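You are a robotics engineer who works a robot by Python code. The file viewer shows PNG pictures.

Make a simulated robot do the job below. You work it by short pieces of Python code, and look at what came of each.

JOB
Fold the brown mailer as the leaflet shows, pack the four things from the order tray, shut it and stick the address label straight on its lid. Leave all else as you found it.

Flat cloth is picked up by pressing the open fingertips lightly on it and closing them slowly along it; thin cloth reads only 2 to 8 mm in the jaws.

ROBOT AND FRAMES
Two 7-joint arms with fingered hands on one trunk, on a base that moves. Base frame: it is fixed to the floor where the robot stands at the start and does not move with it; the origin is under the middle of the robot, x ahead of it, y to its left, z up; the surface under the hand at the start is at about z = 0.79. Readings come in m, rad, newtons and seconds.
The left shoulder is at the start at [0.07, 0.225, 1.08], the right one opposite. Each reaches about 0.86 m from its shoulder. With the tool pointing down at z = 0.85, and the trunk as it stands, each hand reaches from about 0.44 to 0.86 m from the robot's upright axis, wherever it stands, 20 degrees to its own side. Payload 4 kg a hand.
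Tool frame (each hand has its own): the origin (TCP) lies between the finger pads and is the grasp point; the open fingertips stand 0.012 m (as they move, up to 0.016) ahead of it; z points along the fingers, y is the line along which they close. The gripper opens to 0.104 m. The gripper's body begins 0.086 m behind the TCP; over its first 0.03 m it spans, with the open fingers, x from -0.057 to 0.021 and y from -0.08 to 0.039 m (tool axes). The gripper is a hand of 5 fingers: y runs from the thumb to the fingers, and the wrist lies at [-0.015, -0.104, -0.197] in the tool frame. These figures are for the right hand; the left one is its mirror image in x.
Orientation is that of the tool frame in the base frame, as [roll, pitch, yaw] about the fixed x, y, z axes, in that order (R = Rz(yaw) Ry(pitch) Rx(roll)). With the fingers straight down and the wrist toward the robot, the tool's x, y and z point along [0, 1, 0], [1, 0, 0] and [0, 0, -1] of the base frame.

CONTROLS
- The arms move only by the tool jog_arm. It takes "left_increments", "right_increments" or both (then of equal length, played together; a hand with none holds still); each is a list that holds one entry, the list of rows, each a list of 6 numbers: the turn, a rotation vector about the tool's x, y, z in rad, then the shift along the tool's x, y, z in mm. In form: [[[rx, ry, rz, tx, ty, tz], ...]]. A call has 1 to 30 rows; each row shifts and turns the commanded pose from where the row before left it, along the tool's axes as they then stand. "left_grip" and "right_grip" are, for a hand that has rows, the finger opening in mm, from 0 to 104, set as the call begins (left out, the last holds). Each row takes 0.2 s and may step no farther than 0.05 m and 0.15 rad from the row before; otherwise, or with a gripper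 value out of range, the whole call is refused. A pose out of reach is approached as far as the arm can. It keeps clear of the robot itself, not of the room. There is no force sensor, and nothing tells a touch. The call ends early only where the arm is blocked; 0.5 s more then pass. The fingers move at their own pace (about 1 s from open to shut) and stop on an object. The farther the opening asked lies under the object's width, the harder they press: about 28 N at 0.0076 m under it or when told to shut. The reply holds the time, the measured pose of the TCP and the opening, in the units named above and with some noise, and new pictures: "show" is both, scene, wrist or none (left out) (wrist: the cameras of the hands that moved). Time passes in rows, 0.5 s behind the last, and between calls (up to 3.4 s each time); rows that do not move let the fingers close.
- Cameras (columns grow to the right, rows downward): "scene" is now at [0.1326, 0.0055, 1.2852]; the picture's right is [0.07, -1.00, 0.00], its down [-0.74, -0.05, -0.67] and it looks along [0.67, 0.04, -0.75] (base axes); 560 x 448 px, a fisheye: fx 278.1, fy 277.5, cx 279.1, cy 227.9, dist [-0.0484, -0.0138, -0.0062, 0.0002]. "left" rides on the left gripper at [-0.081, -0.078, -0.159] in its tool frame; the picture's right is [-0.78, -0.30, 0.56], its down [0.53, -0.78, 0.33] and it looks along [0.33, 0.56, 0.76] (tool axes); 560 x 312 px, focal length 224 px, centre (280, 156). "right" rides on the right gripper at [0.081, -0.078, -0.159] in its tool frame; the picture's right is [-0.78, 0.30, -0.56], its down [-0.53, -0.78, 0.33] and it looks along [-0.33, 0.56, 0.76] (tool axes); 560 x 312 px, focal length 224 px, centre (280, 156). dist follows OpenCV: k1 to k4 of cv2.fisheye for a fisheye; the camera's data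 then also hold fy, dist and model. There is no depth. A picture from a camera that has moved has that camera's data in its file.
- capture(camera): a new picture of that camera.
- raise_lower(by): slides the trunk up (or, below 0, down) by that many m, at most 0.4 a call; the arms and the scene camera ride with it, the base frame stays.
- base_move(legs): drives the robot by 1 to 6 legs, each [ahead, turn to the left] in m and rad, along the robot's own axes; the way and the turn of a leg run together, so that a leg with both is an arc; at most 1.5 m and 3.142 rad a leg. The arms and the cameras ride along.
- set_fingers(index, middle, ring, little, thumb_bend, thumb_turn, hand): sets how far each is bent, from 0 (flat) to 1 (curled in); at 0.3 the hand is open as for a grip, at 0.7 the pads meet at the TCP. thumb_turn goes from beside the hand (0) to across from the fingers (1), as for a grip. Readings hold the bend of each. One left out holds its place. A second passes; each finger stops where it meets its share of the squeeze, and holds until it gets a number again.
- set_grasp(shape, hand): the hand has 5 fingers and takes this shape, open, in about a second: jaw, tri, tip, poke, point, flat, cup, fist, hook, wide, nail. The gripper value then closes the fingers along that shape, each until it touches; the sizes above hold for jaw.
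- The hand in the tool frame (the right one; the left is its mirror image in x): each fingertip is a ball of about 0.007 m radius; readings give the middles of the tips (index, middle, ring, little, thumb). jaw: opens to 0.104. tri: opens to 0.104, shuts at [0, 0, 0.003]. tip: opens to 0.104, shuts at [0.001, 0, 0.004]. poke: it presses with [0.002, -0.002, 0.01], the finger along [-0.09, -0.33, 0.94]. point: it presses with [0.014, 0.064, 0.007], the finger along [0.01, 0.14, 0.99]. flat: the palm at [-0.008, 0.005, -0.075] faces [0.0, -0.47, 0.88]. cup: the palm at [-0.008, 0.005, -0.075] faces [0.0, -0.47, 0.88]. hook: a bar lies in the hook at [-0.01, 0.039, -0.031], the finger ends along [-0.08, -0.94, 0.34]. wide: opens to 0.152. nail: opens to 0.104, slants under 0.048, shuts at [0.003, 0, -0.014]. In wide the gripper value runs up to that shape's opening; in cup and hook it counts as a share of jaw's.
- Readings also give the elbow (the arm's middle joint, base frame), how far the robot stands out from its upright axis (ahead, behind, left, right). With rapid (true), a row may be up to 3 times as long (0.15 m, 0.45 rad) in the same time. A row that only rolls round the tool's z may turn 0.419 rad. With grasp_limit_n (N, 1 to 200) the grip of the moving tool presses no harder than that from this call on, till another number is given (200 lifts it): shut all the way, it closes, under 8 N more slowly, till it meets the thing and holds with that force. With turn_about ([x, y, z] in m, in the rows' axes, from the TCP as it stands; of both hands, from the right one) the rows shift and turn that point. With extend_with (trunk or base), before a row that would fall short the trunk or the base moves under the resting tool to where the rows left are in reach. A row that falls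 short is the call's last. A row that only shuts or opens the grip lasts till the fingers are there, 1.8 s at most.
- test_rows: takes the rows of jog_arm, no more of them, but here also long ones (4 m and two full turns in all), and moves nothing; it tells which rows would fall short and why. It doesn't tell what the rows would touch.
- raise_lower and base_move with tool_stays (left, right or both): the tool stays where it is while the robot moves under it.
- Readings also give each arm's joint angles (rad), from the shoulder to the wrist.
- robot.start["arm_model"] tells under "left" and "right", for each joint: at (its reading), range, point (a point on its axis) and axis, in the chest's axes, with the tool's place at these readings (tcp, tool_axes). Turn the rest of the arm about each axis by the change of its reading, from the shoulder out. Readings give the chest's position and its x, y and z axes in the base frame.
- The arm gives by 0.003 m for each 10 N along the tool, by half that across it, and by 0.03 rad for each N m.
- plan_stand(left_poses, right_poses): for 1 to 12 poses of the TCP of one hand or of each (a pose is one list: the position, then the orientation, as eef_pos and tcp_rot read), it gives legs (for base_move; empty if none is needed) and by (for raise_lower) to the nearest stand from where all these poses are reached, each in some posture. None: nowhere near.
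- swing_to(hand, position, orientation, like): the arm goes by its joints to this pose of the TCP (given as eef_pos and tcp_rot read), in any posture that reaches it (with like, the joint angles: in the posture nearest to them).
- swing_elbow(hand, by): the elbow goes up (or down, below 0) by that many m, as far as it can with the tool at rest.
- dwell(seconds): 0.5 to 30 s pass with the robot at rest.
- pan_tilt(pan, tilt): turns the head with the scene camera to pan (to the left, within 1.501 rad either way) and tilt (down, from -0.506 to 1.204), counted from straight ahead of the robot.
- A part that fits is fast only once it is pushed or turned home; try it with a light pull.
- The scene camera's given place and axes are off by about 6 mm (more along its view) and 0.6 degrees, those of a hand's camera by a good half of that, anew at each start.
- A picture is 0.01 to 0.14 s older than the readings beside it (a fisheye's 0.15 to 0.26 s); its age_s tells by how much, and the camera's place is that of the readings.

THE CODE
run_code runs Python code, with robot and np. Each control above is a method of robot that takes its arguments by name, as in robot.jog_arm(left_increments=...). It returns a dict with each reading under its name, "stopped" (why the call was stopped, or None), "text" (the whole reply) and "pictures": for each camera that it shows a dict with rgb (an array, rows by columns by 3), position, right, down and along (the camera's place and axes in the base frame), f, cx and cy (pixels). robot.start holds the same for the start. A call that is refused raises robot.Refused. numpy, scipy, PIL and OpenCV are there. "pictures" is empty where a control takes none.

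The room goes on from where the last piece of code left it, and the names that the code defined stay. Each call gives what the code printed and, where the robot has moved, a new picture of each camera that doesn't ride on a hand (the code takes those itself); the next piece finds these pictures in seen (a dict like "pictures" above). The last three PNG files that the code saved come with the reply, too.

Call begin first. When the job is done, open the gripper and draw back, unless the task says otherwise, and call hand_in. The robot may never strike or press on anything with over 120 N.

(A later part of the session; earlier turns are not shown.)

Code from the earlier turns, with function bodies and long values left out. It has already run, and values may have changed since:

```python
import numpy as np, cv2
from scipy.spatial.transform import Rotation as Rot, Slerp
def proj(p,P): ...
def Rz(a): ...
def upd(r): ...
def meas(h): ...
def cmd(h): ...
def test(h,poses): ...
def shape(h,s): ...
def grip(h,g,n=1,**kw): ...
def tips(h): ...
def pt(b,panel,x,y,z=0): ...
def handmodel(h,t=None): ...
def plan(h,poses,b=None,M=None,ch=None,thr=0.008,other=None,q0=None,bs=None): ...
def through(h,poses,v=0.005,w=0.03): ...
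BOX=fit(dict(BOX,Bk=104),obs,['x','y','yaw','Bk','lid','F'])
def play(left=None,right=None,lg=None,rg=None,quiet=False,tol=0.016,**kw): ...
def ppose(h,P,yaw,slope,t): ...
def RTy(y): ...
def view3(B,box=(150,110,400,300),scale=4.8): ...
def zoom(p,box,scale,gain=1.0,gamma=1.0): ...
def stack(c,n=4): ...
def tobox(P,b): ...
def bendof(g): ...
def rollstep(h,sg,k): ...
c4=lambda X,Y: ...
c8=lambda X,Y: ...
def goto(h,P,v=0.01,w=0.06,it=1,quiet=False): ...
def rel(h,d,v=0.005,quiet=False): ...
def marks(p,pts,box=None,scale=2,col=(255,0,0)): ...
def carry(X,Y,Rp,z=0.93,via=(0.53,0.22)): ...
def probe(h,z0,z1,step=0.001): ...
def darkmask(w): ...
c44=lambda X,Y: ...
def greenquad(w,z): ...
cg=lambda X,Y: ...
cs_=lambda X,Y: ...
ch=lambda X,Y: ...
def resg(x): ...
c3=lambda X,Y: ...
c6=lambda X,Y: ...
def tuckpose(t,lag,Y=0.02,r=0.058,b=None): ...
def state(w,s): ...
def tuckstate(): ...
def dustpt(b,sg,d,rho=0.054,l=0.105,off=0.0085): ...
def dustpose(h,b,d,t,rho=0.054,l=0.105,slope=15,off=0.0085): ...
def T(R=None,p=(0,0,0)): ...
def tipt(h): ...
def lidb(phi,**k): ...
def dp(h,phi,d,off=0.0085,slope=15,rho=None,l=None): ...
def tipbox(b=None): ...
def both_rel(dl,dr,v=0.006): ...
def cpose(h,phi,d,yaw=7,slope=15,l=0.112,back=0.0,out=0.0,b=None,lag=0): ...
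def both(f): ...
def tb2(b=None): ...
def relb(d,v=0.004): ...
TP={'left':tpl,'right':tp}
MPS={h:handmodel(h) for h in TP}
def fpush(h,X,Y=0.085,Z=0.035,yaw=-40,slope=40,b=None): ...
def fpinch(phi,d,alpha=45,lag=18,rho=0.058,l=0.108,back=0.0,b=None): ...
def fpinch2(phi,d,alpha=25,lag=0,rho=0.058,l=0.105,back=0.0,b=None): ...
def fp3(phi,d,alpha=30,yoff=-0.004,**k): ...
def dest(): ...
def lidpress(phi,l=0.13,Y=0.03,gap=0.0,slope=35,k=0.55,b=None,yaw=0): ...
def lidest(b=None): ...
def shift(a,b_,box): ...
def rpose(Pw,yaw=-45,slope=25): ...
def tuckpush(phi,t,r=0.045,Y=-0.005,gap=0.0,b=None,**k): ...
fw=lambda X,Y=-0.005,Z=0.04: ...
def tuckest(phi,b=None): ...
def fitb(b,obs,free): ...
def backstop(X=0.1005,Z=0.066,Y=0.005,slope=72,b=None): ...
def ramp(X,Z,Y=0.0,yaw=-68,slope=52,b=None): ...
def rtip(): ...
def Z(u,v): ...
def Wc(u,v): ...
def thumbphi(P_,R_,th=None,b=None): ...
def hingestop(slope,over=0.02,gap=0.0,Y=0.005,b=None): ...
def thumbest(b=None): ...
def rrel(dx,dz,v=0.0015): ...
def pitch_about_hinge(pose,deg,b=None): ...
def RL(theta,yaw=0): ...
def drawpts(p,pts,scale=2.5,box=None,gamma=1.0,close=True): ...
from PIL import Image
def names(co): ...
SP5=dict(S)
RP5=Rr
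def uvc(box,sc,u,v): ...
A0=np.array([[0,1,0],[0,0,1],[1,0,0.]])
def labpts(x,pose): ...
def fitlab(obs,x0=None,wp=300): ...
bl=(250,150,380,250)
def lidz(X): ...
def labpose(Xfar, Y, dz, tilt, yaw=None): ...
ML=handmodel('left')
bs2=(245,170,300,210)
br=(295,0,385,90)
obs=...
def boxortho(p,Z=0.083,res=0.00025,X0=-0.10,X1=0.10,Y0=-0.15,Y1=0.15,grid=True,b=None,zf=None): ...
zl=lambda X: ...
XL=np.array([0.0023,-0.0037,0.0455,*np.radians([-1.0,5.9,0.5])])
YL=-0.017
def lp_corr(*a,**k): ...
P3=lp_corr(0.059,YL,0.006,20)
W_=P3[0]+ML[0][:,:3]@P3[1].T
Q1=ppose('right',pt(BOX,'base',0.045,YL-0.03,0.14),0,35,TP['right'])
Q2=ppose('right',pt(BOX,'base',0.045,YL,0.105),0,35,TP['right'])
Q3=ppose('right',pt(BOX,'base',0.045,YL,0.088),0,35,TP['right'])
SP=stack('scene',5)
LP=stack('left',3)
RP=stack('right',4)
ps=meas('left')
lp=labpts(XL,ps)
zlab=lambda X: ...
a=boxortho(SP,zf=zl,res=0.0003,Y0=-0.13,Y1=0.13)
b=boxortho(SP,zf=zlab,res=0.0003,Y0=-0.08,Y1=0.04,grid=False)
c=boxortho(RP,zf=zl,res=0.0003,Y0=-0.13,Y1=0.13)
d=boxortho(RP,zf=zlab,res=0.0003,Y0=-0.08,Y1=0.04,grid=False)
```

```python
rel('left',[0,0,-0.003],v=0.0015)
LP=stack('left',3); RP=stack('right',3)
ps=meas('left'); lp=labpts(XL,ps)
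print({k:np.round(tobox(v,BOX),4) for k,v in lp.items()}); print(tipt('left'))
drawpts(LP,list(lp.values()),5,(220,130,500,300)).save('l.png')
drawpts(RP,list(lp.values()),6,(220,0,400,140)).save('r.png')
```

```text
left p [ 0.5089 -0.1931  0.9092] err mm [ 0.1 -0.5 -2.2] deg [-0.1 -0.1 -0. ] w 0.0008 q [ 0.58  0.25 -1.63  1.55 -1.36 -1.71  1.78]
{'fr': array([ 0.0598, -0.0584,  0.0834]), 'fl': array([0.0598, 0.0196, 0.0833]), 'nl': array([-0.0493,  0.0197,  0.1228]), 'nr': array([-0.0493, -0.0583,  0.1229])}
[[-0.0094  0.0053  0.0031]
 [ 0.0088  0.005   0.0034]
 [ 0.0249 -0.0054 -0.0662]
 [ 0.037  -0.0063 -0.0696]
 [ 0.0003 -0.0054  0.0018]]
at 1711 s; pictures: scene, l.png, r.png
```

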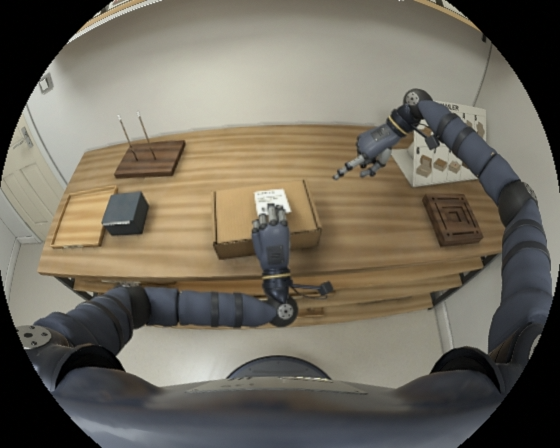

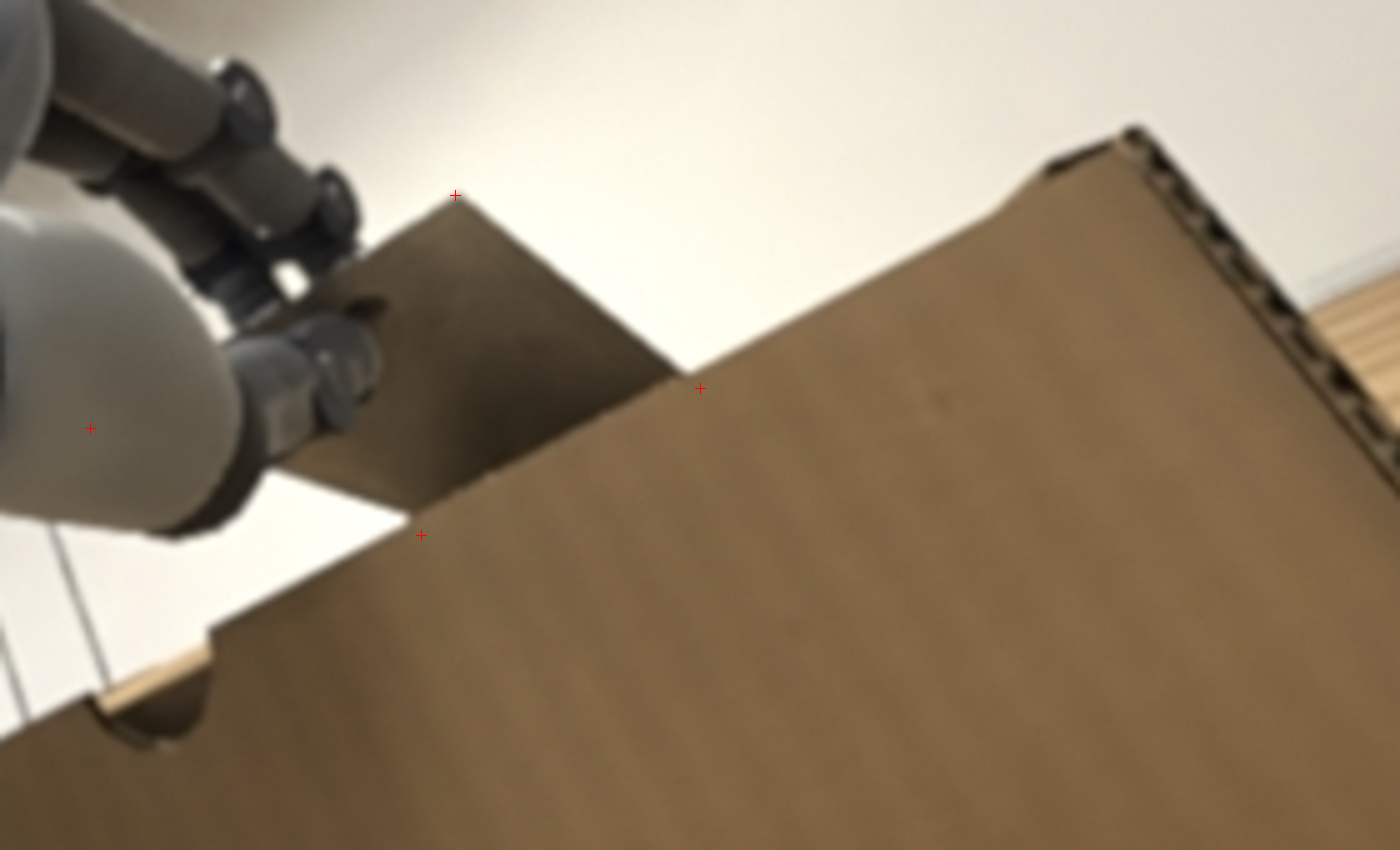

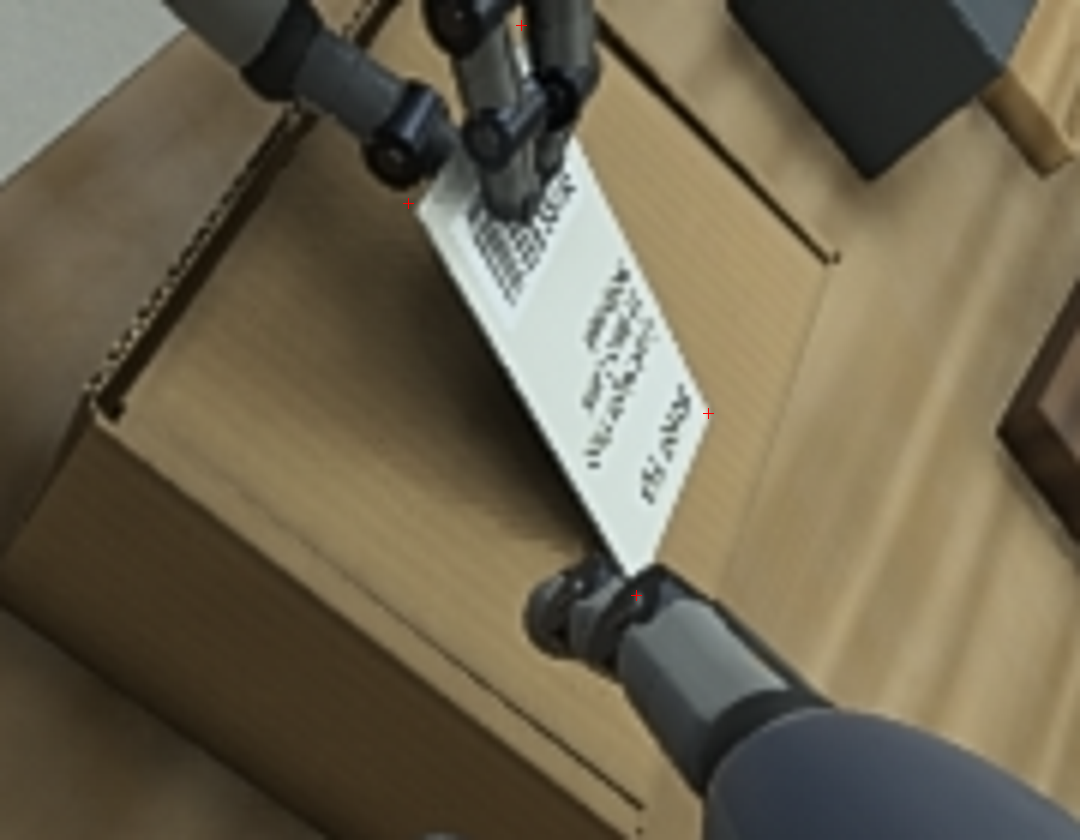

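```python
tR=np.array([0.012,0.0957,-0.0252])
MR=handmodel('right')
SL=44
Q1=ppose('right',pt(BOX,'base',0.046,YL-0.04,0.145),0,SL,tR)
Q2=ppose('right',pt(BOX,'base',0.046,YL-0.002,0.110),0,SL,tR)
Q3=ppose('right',pt(BOX,'base',0.046,YL-0.002,0.088),0,SL,tR)
tt=test('right',[Q1,Q2,Q3]); print(tt)
plan('right',[Q1,Q2,Q3],b=BOX,M=MR)
WL=meas('left')[0]+ML[0][:,:3]@meas('left')[1].T
for Q in (Q1,Q2,Q3):
    WR=Q[0]+MR[0][:,:3]@Q[1].T
    D=np.linalg.norm(WL[:,None]-WR[None],axis=2)-ML[0][:,3][:,None]-MR[0][:,3][None]
    print('hand gap',D.min().round(3))
if tt.startswith('every'):
    play(right=through('right',[Q1],v=0.015,w=0.04),quiet=True)
    play(right=through('right',[Q2],v=0.007,w=0.04))
print(np.round([tobox(t_,BOX) for t_ in tips('right')],4)); print(tipt('right')[0])
LP=stack('left',2); RP=stack('right',2); SP=stack('scene',3)
drawpts(SP,[],7,(195,150,365,290)).save('s.png')
drawpts(LP,[],5,(220,90,500,260)).save('l.png')
drawpts(RP,[],2.5).save('r.png')
```

```text
every row is in reach
right fingertips at the last pose, as now bent (base frame): [[0.593, -0.182, 0.882], [0.623, -0.269, 0.942], [0.639, -0.269, 0.947], [0.651, -0.266, 0.952], [0.594, -0.245, 0.902]]
0 [ 0.618 -0.317  0.939] ik 0.0 [ 1.41  0.35 -1.48  1.    1.75 -1.36 -1.13] []
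1 [ 0.615 -0.279  0.904] ik 0.0 [ 1.36  0.27 -1.5   0.96  1.72 -1.29 -1.1 ] []
2 [ 0.615 -0.279  0.882] ik 0.0 [ 1.33  0.26 -1.51  0.93  1.72 -1.26 -1.13] [(-3.2, 'indextip', 'lid'), (5.2, 'index', 'lid')]
hand gap 0.073
hand gap 0.066
hand gap 0.066
right p [ 0.6147 -0.2783  0.9054] err mm [0.2 0.9 1.7] deg [-0.1 -0.5  0.1] w 0.0508 q [ 1.36  0.28 -1.48  0.98  1.7  -1.3  -1.09]
[[ 0.0461 -0.0181  0.1113]
 [ 0.0668 -0.1069  0.1723]
 [ 0.0823 -0.1097  0.1758]
 [ 0.095  -0.1078  0.1813]
 [ 0.0412 -0.0813  0.1309]]
[ 0.012   0.0957 -0.0252]
at 1715 s; pictures: scene, s.png, l.png, r.png
```

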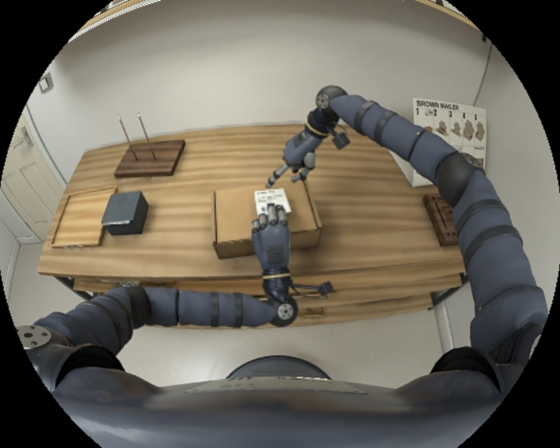

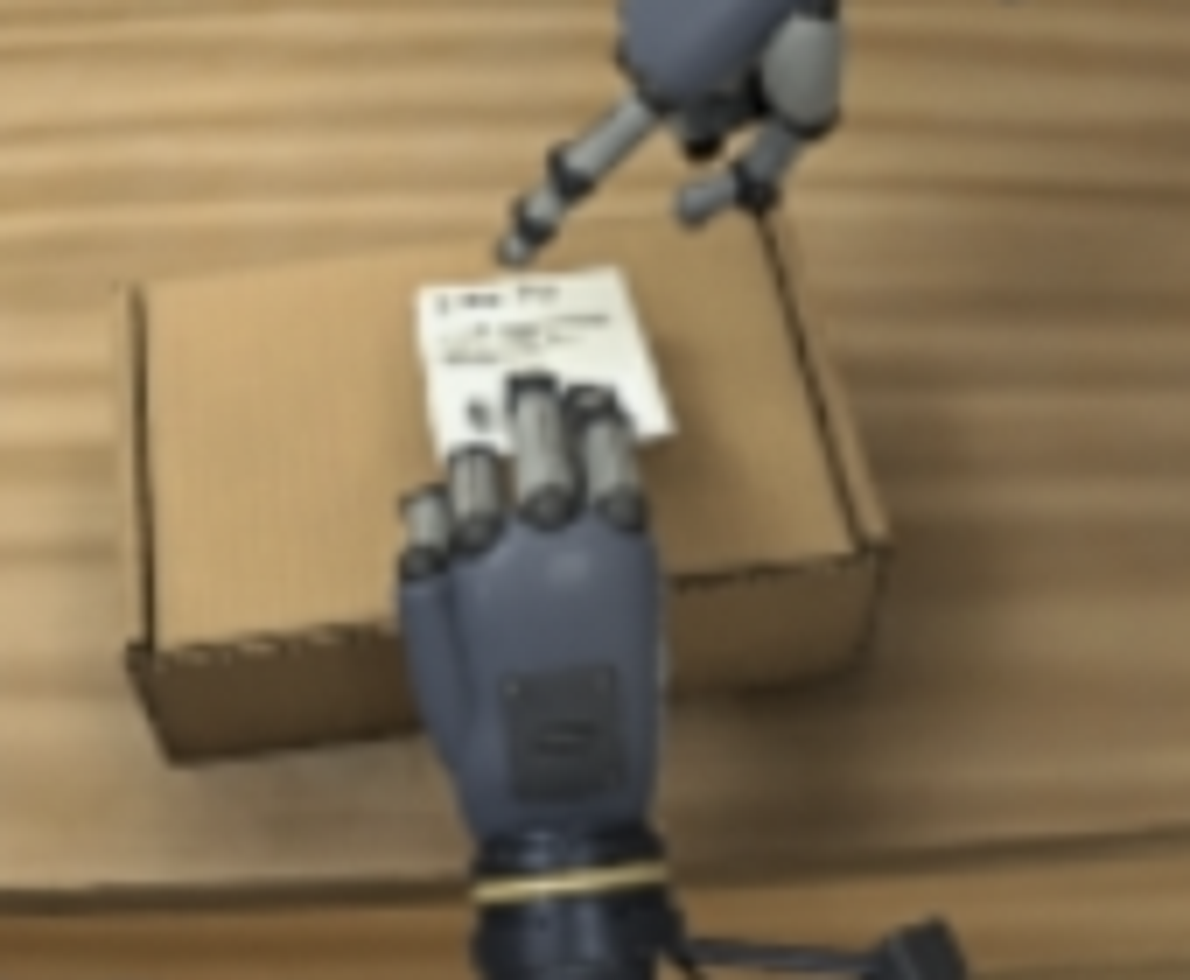

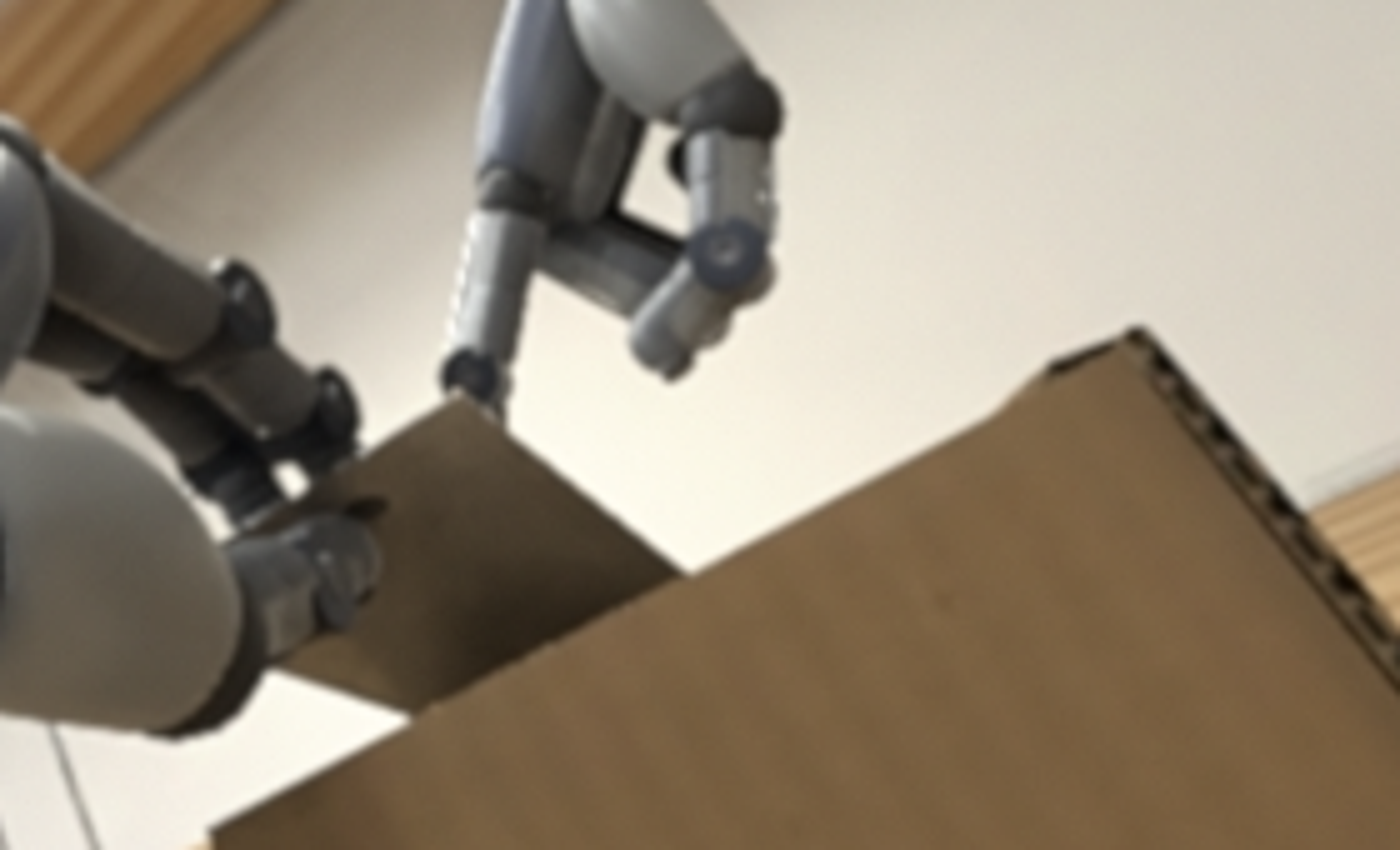

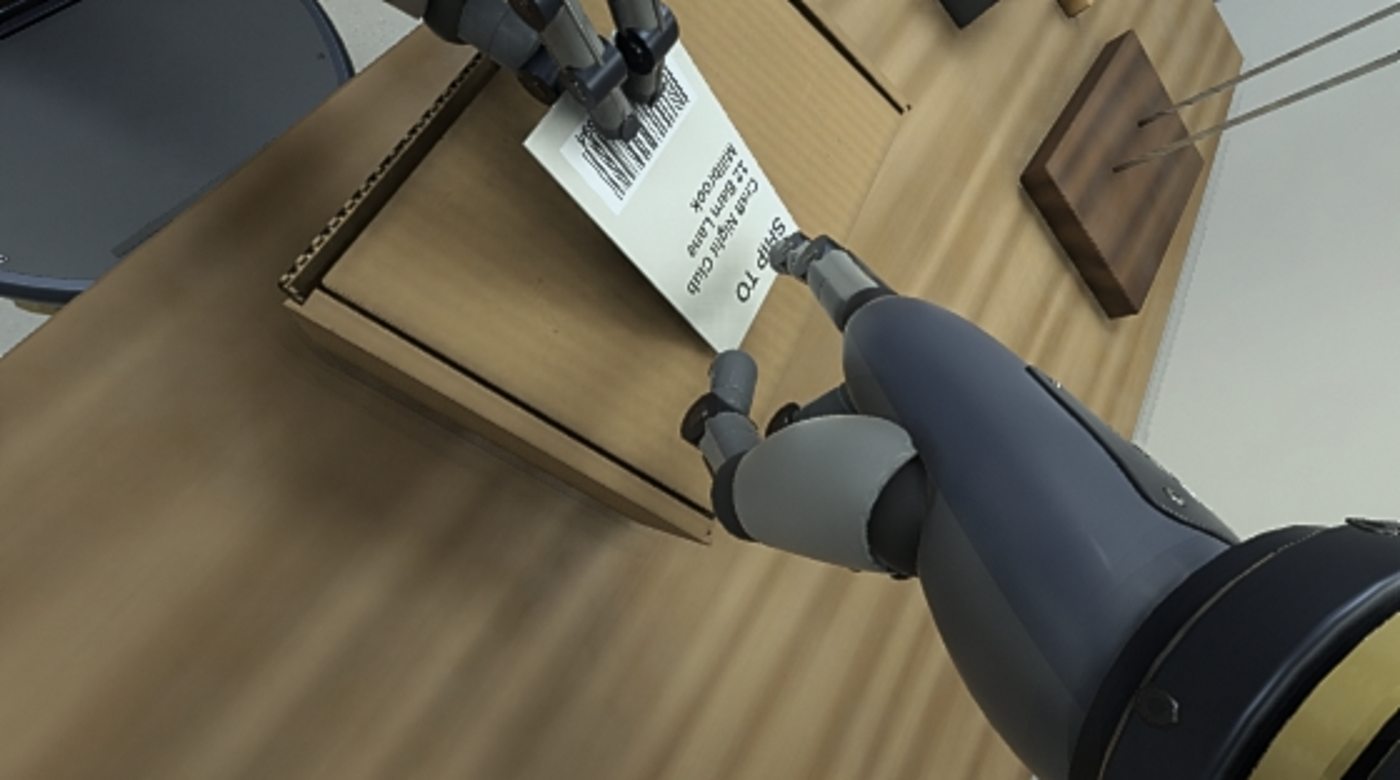

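```python
def bdir(X,Y,Z_): return Rz(BOX['yaw'])@np.array([X,Y,Z_],float)
def rstate():
    t_=tipt('right')[0]; return np.round(tobox(tips('right')[0],BOX),4), np.round((t_-tR)*1000,1)
rel('right',bdir(0,-0.001,-0.010),v=0.003,quiet=True); print(rstate())
for i in range(6):
    rel('right',bdir(0,-0.0005,-0.002),v=0.002,quiet=True); a,d=rstate(); print(a,d)
    if np.linalg.norm(d)>1.0: break
LP=stack('left',2); RP=stack('right',2)
drawpts(LP,[],5,(220,90,500,260)).save('l.png')
drawpts(RP,[],5,(150,0,400,200)).save('r.png')
```

```text
(array([ 0.0465, -0.02  ,  0.1024]), array([-0., -0.,  0.]))
[ 0.047  -0.0208  0.1012] [-0. -0.  0.]
[ 0.0478 -0.0199  0.0972] [-0. -0.  0.]
[ 0.0482 -0.0222  0.0953] [-0. -0.  0.]
[ 0.0462 -0.0214  0.0954] [ 0.7  1.4 -0. ]
at 1719 s; pictures: scene, l.png, r.png
```

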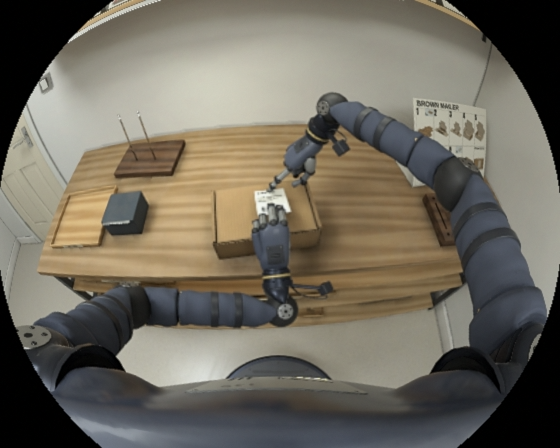

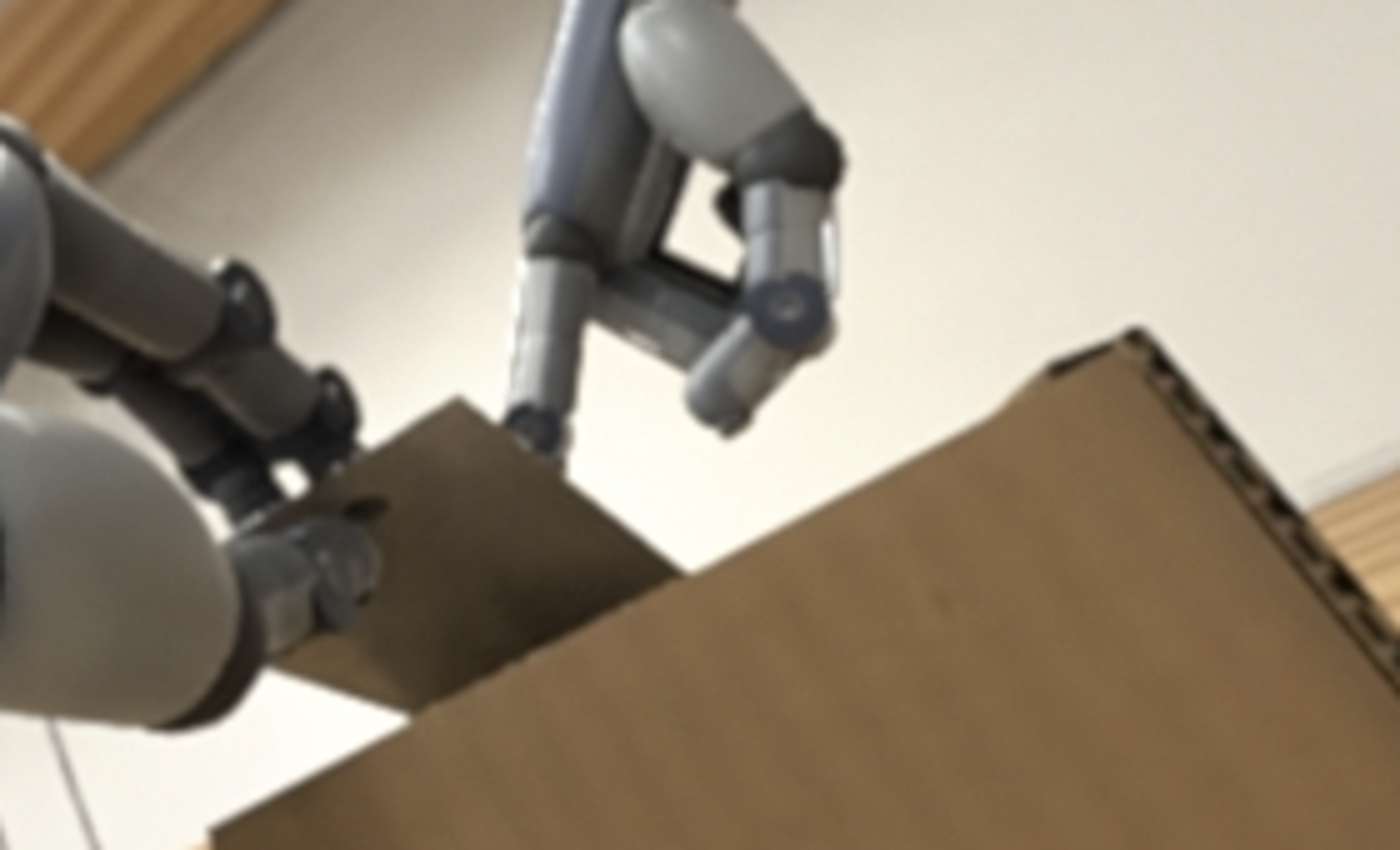

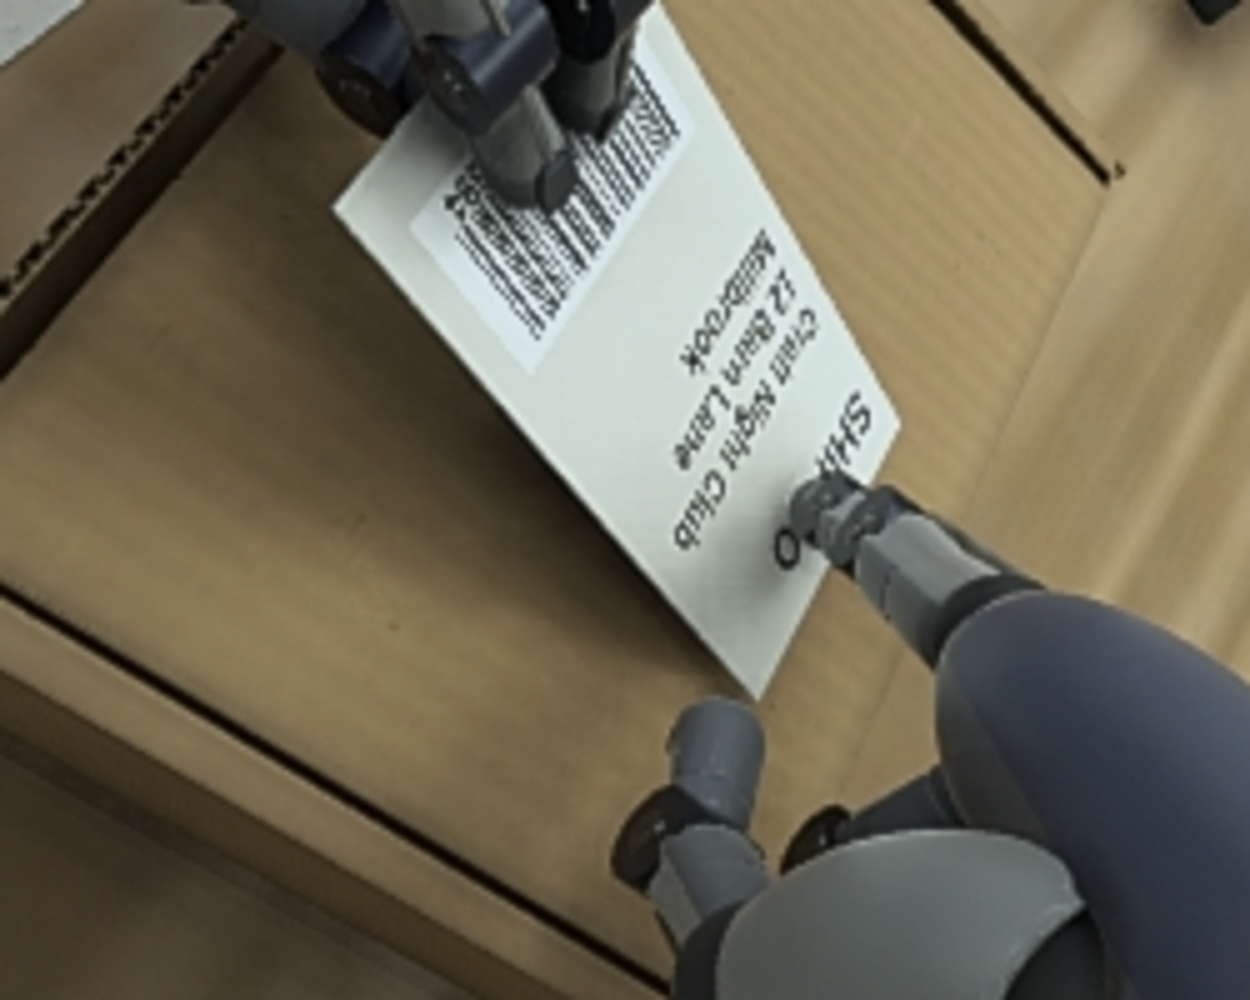

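```python
rel('right',bdir(0,-0.0015,-0.0025),v=0.0015,quiet=True); print(rstate())
grip('left',10,n=4)
print(tipt('left')); print(rstate())
LP=stack('left',2); RP=stack('right',2)
drawpts(LP,[],5,(220,90,500,260)).save('l.png')
drawpts(RP,[],5,(150,0,400,200)).save('r.png')
```

```text
(array([ 0.046 , -0.0142,  0.0988]), array([ 0.9,  7.1, -8. ]))
[[-0.0093  0.0101  0.0034]
 [ 0.0093  0.0105  0.0036]
 [ 0.0249 -0.0054 -0.0662]
 [ 0.037  -0.0063 -0.0696]
 [ 0.0004 -0.0115  0.0022]]
(array([ 0.0471, -0.0239,  0.0925]), array([-0.6, -0.3,  2.4]))
at 1722 s; pictures: scene, l.png, r.png
```

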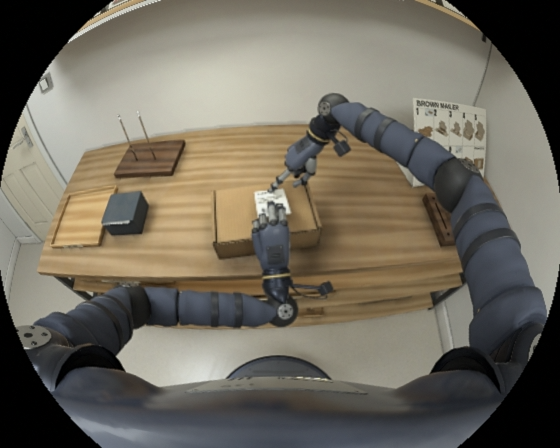

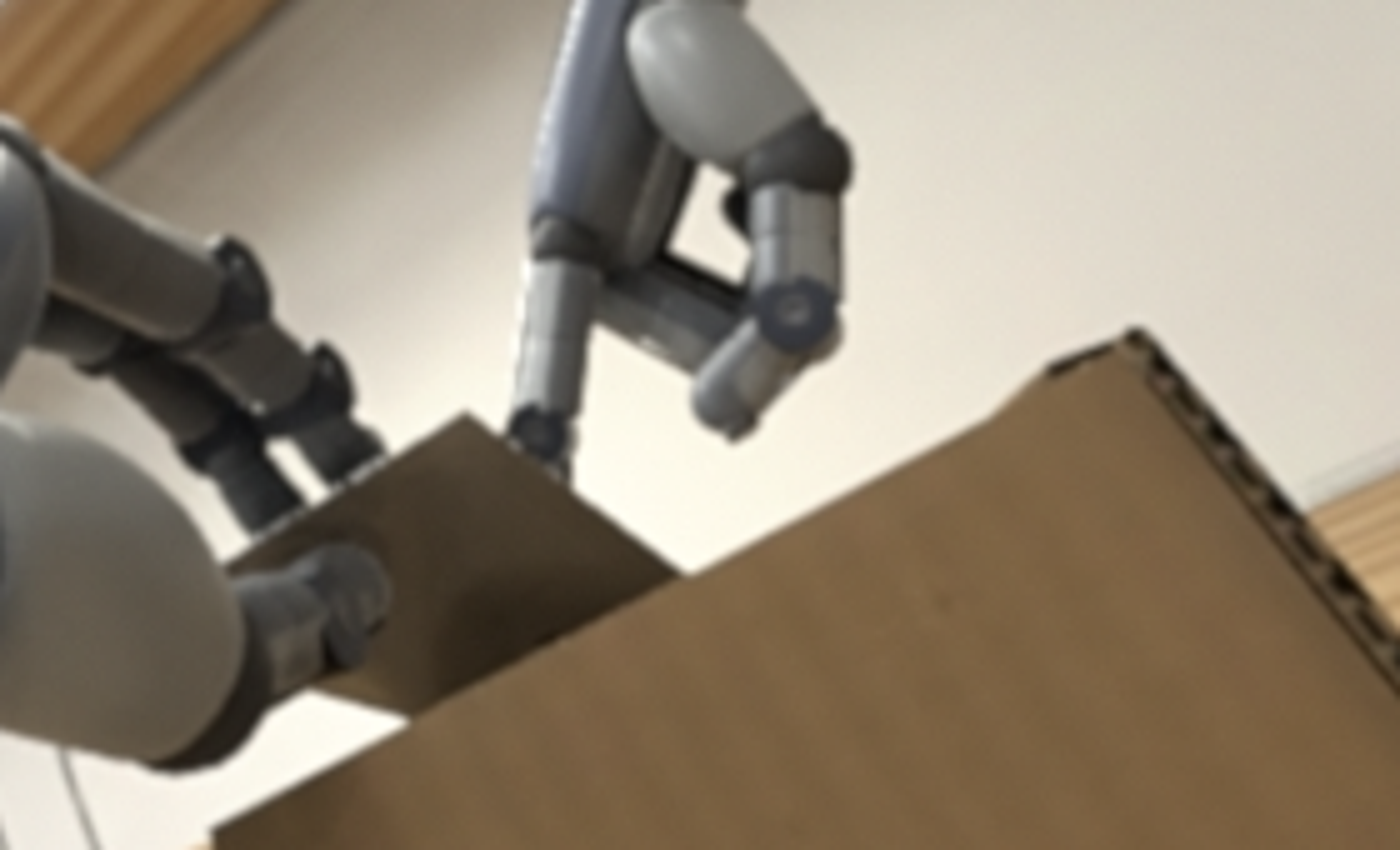

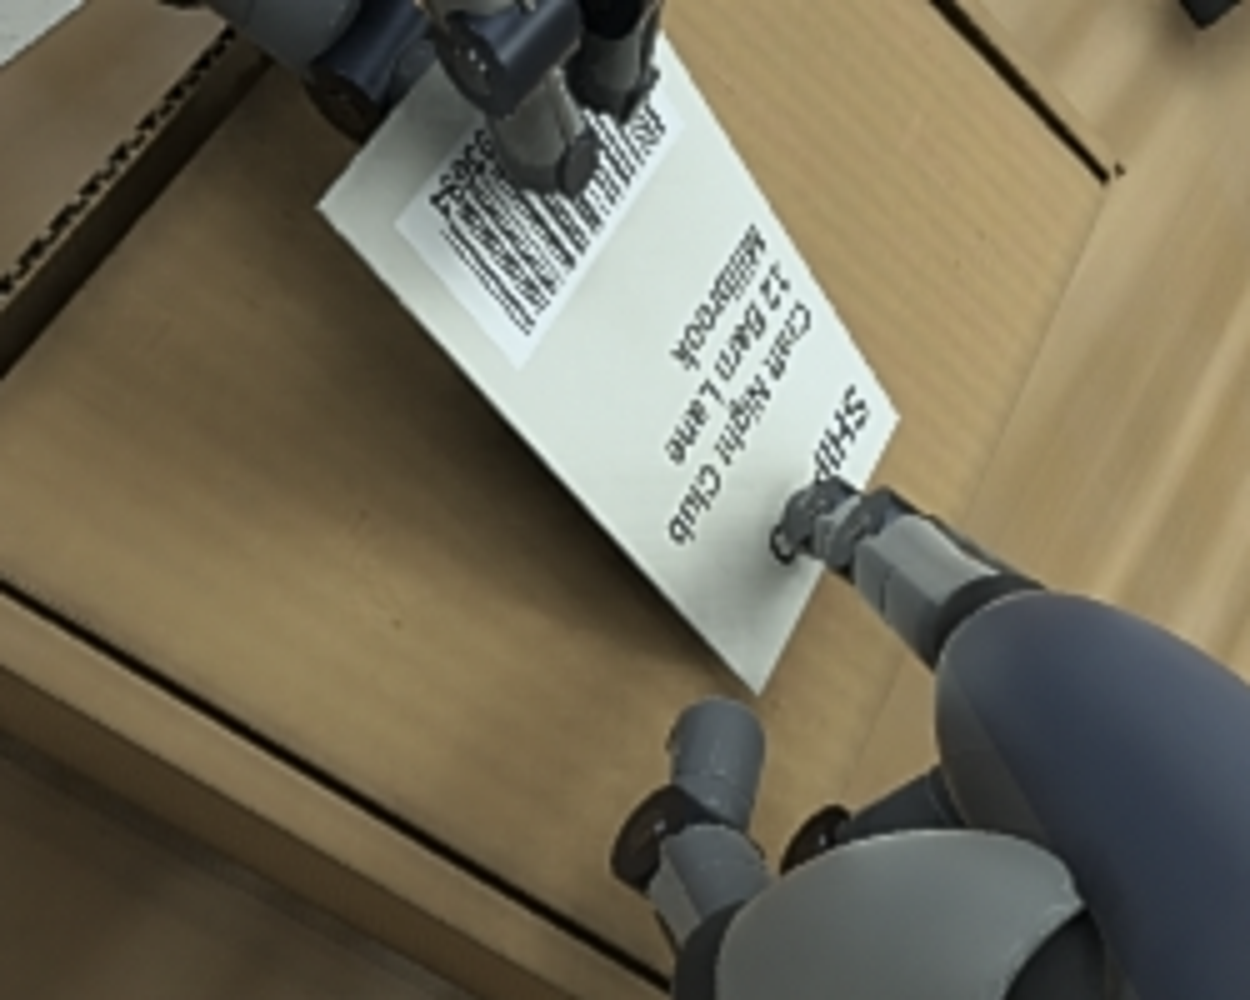

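```python
for i in range(3):
    upd(robot.dwell(seconds=0.5)); print(rstate())
c=cmd('left')
play(left=through('left',[(c[0]+bdir(-0.012,0,-0.002),c[1]),(c[0]+bdir(-0.032,0,0.0),c[1])],v=0.003))
print(rstate())
LP=stack('left',2); RP=stack('right',2); SP=stack('scene',3)
drawpts(LP,[],5,(220,90,500,260)).save('l.png')
drawpts(RP,[],5,(150,0,400,200)).save('r.png')
Image.fromarray(boxortho(RP,zf=zl)).save('o.png')
```

```text
(array([ 0.047 , -0.0213,  0.0941]), array([ 0.4,  2.5, -1.7]))
(array([ 0.0471, -0.0234,  0.0947]), array([-0.1, -0.7,  1.6]))
(array([ 0.0488, -0.0212,  0.0937]), array([-0.9,  2.9, -1.7]))
left p [ 0.4773 -0.1938  0.9104] err mm [ 0.3  2.1 -1. ] deg [-0.1 -0.1 -0.1] w 0.0116 q [ 0.51  0.25 -1.63  1.6  -1.44 -1.73  1.73]
(array([ 0.0474, -0.0242,  0.0912]), array([0. , 0.4, 1.7]))
at 1727 s; pictures: scene, l.png, r.png, o.png
```

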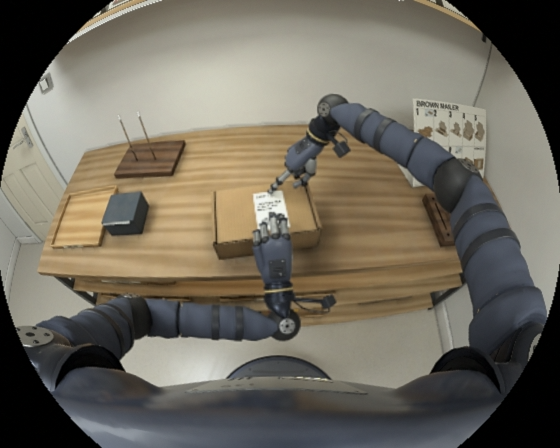

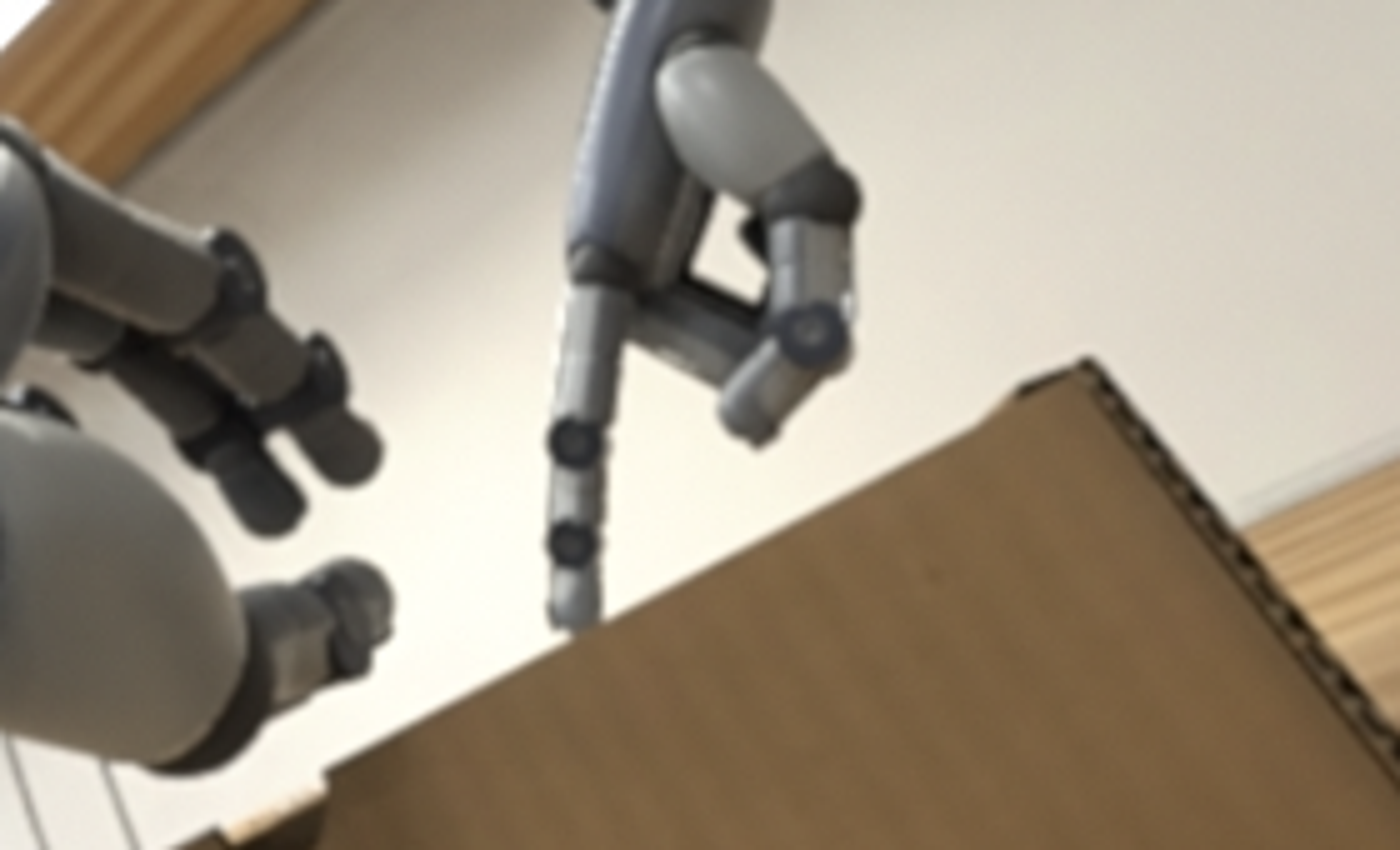

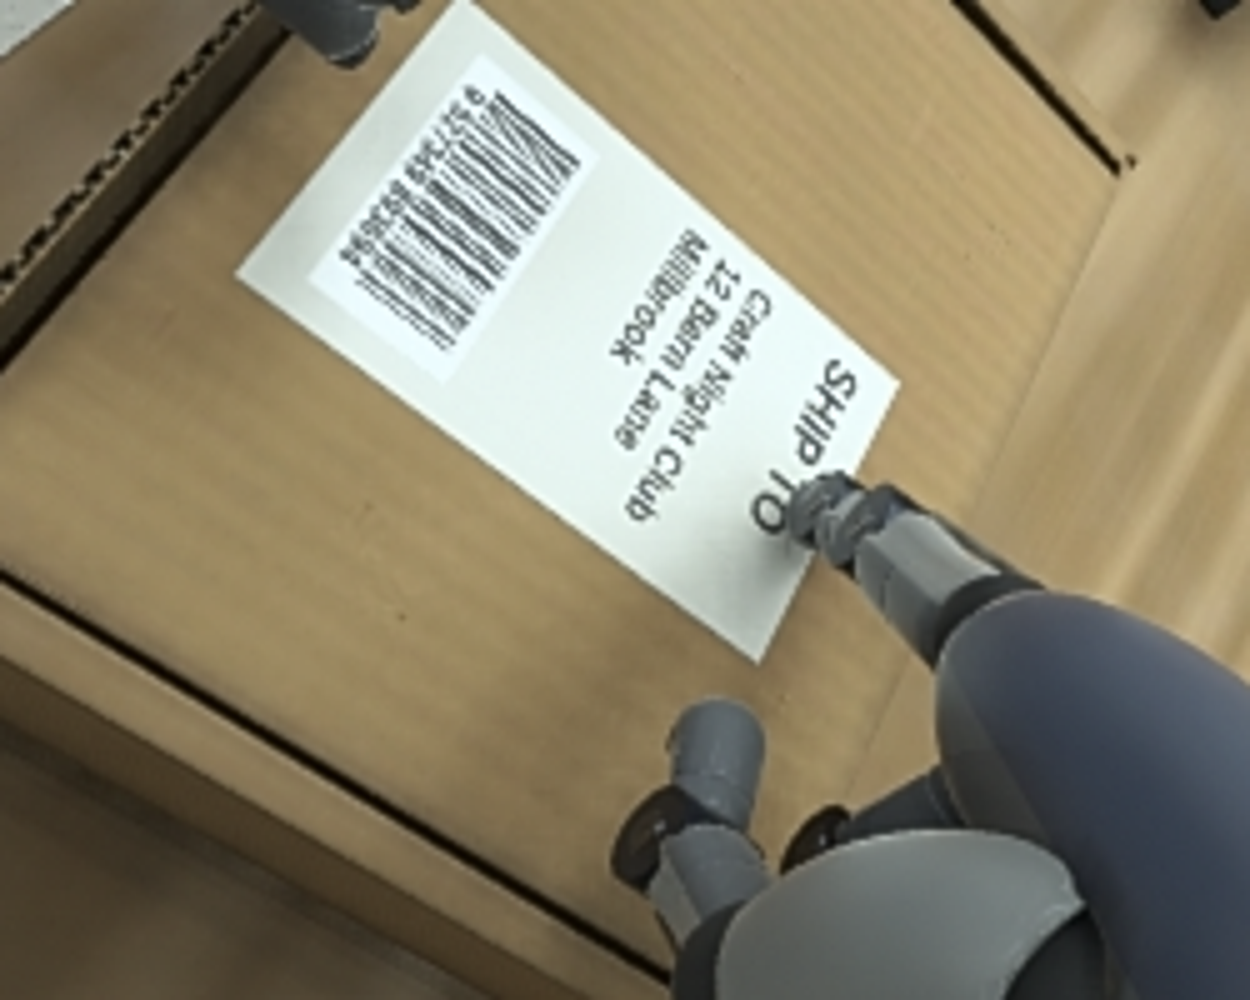

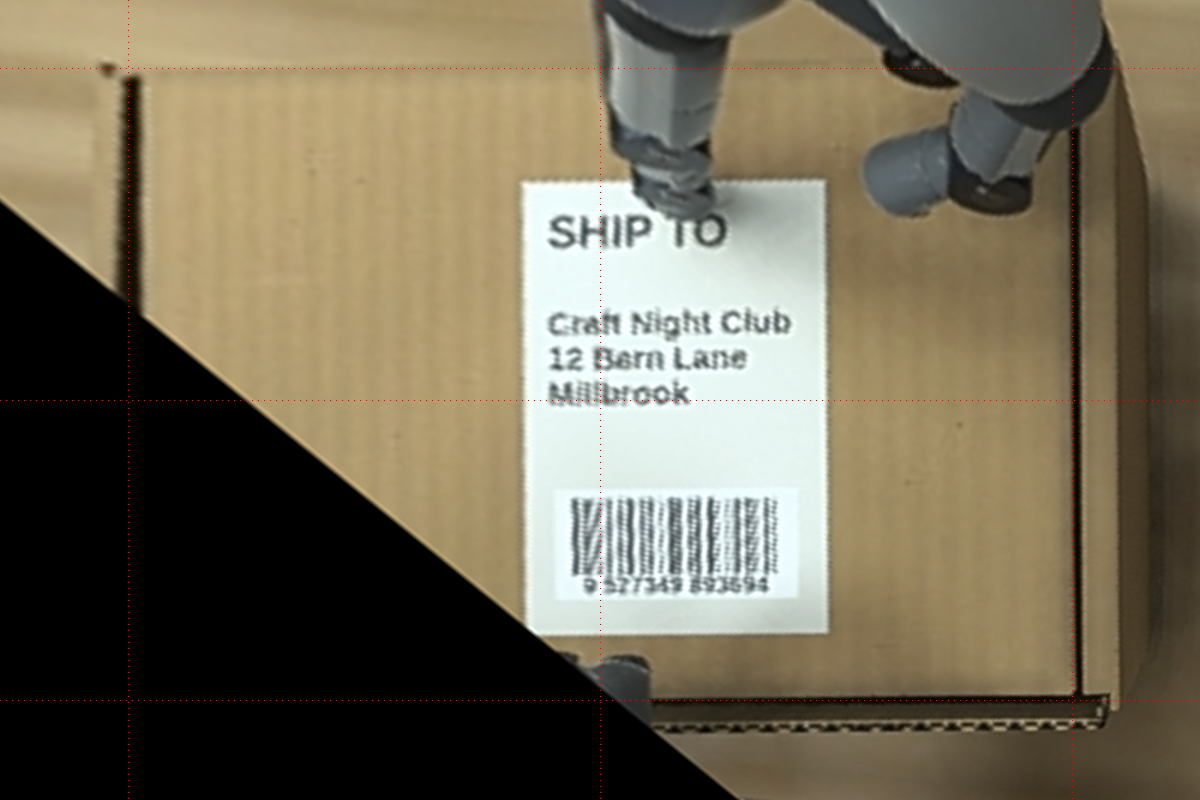

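```python
rel('right',bdir(0,0.003,0.02),v=0.004,quiet=True)
Qv=ppose('right',pt(BOX,'base',0.0,-0.15,0.15),0,35,tR)
play(right=through('right',[Qv],v=0.015,w=0.04),quiet=True)
c=cmd('left')
play(left=through('left',[(c[0]+bdir(-0.005,0,0.06),c[1])],v=0.01),quiet=True)
grip('left',40,n=3,grasp_limit_n=200)
shape('left','jaw'); grip('left',0,n=3)
print(tipt('left'))
for th in (0,10,20):
    ps_=[(pt(BOX,'base',X_,Y_,Z_),RL(th,BOX['yaw'])) for X_,Y_,Z_ in ((-0.02,-0.02,0.16),(0,-0.02,0.09),(0.045,-0.045,0.09),(-0.045,-0.045,0.09),(-0.045,0.0,0.09))]
    print(th,test('left',ps_))
    plan('left',ps_,b=BOX,M=handmodel('left'),thr=-0.02)
SP=stack('scene',4); RP=stack('right',3)
RP_before=RP
Image.fromarray(boxortho(RP,zf=zl)).save('o.png')
drawpts(RP,[],2.5).save('r.png')
```

```text
[[-0.0058  0.055   0.0046]
 [ 0.0107  0.0033  0.0045]
 [ 0.0267  0.004  -0.0005]
 [ 0.0425  0.0091 -0.0113]
 [-0.0011 -0.0071  0.0025]]
0 every row is in reach
left fingertips at the last pose, as now bent (base frame): [[0.554, -0.173, 0.876], [0.501, -0.161, 0.875], [0.504, -0.145, 0.879], [0.504, -0.129, 0.891], [0.494, -0.173, 0.876]]
0 [ 0.527 -0.19   0.952] ik 0.0 [ 0.69  0.09 -0.82  1.86  0.03 -1.91  0.95] []
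1 [ 0.547 -0.188  0.882] ik 0.0 [ 0.62  0.12 -0.85  1.73 -0.   -1.69  0.98] []
2 [ 0.594 -0.208  0.882] ik 0.0 [ 0.71  0.04 -0.83  1.5   0.02 -1.59  0.96] []
3 [ 0.504 -0.217  0.882] ik 0.0 [ 0.57  0.07 -0.92  1.79 -0.07 -1.77  1.04] []
4 [ 0.5   -0.173  0.882] ik 0.0 [ 0.53  0.18 -0.88  1.91 -0.03 -1.77  1.01] []
10 every row is in reach
left fingertips at the last pose, as now bent (base frame): [[0.553, -0.173, 0.885], [0.502, -0.161, 0.876], [0.511, -0.143, 0.881], [0.509, -0.128, 0.893], [0.495, -0.173, 0.875]]
0 [ 0.527 -0.19   0.952] ik 0.0 [ 0.66  0.13 -0.92  1.94 -0.12 -1.83  1.01] []
1 [ 0.547 -0.188  0.882] ik 0.0 [ 0.58  0.17 -0.95  1.8  -0.16 -1.62  1.07] []
2 [ 0.594 -0.208  0.882] ik 0.0 [ 0.67  0.09 -0.93  1.59 -0.13 -1.52  1.06] []
3 [ 0.504 -0.217  0.882] ik 0.0 [ 0.54  0.11 -1.03  1.85 -0.24 -1.71  1.12] []
4 [ 0.5   -0.173  0.882] ik 0.0 [ 0.5   0.23 -0.99  1.97 -0.2  -1.7   1.1 ] []
20 every row is in reach
left fingertips at the last pose, as now bent (base frame): [[0.547, -0.172, 0.89], [0.502, -0.16, 0.877], [0.504, -0.144, 0.882], [0.498, -0.129, 0.893], [0.496, -0.173, 0.875]]
0 [ 0.527 -0.19   0.952] ik 0.0 [ 0.63  0.18 -1.03  1.99 -0.29 -1.76  1.08] []
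1 [ 0.547 -0.188  0.882] ik 0.0 [ 0.56  0.22 -1.06  1.83 -0.33 -1.55  1.18] []
2 [ 0.594 -0.208  0.882] ik 0.0 [ 0.65  0.14 -1.04  1.63 -0.29 -1.46  1.18] []
3 [ 0.504 -0.217  0.882] ik 0.0 [ 0.52  0.15 -1.14  1.87 -0.42 -1.65  1.21] []
4 [ 0.5   -0.173  0.882] ik 0.0 [ 0.49  0.28 -1.1   1.99 -0.39 -1.64  1.2 ] []
at 1743 s; pictures: scene, o.png, r.png
```

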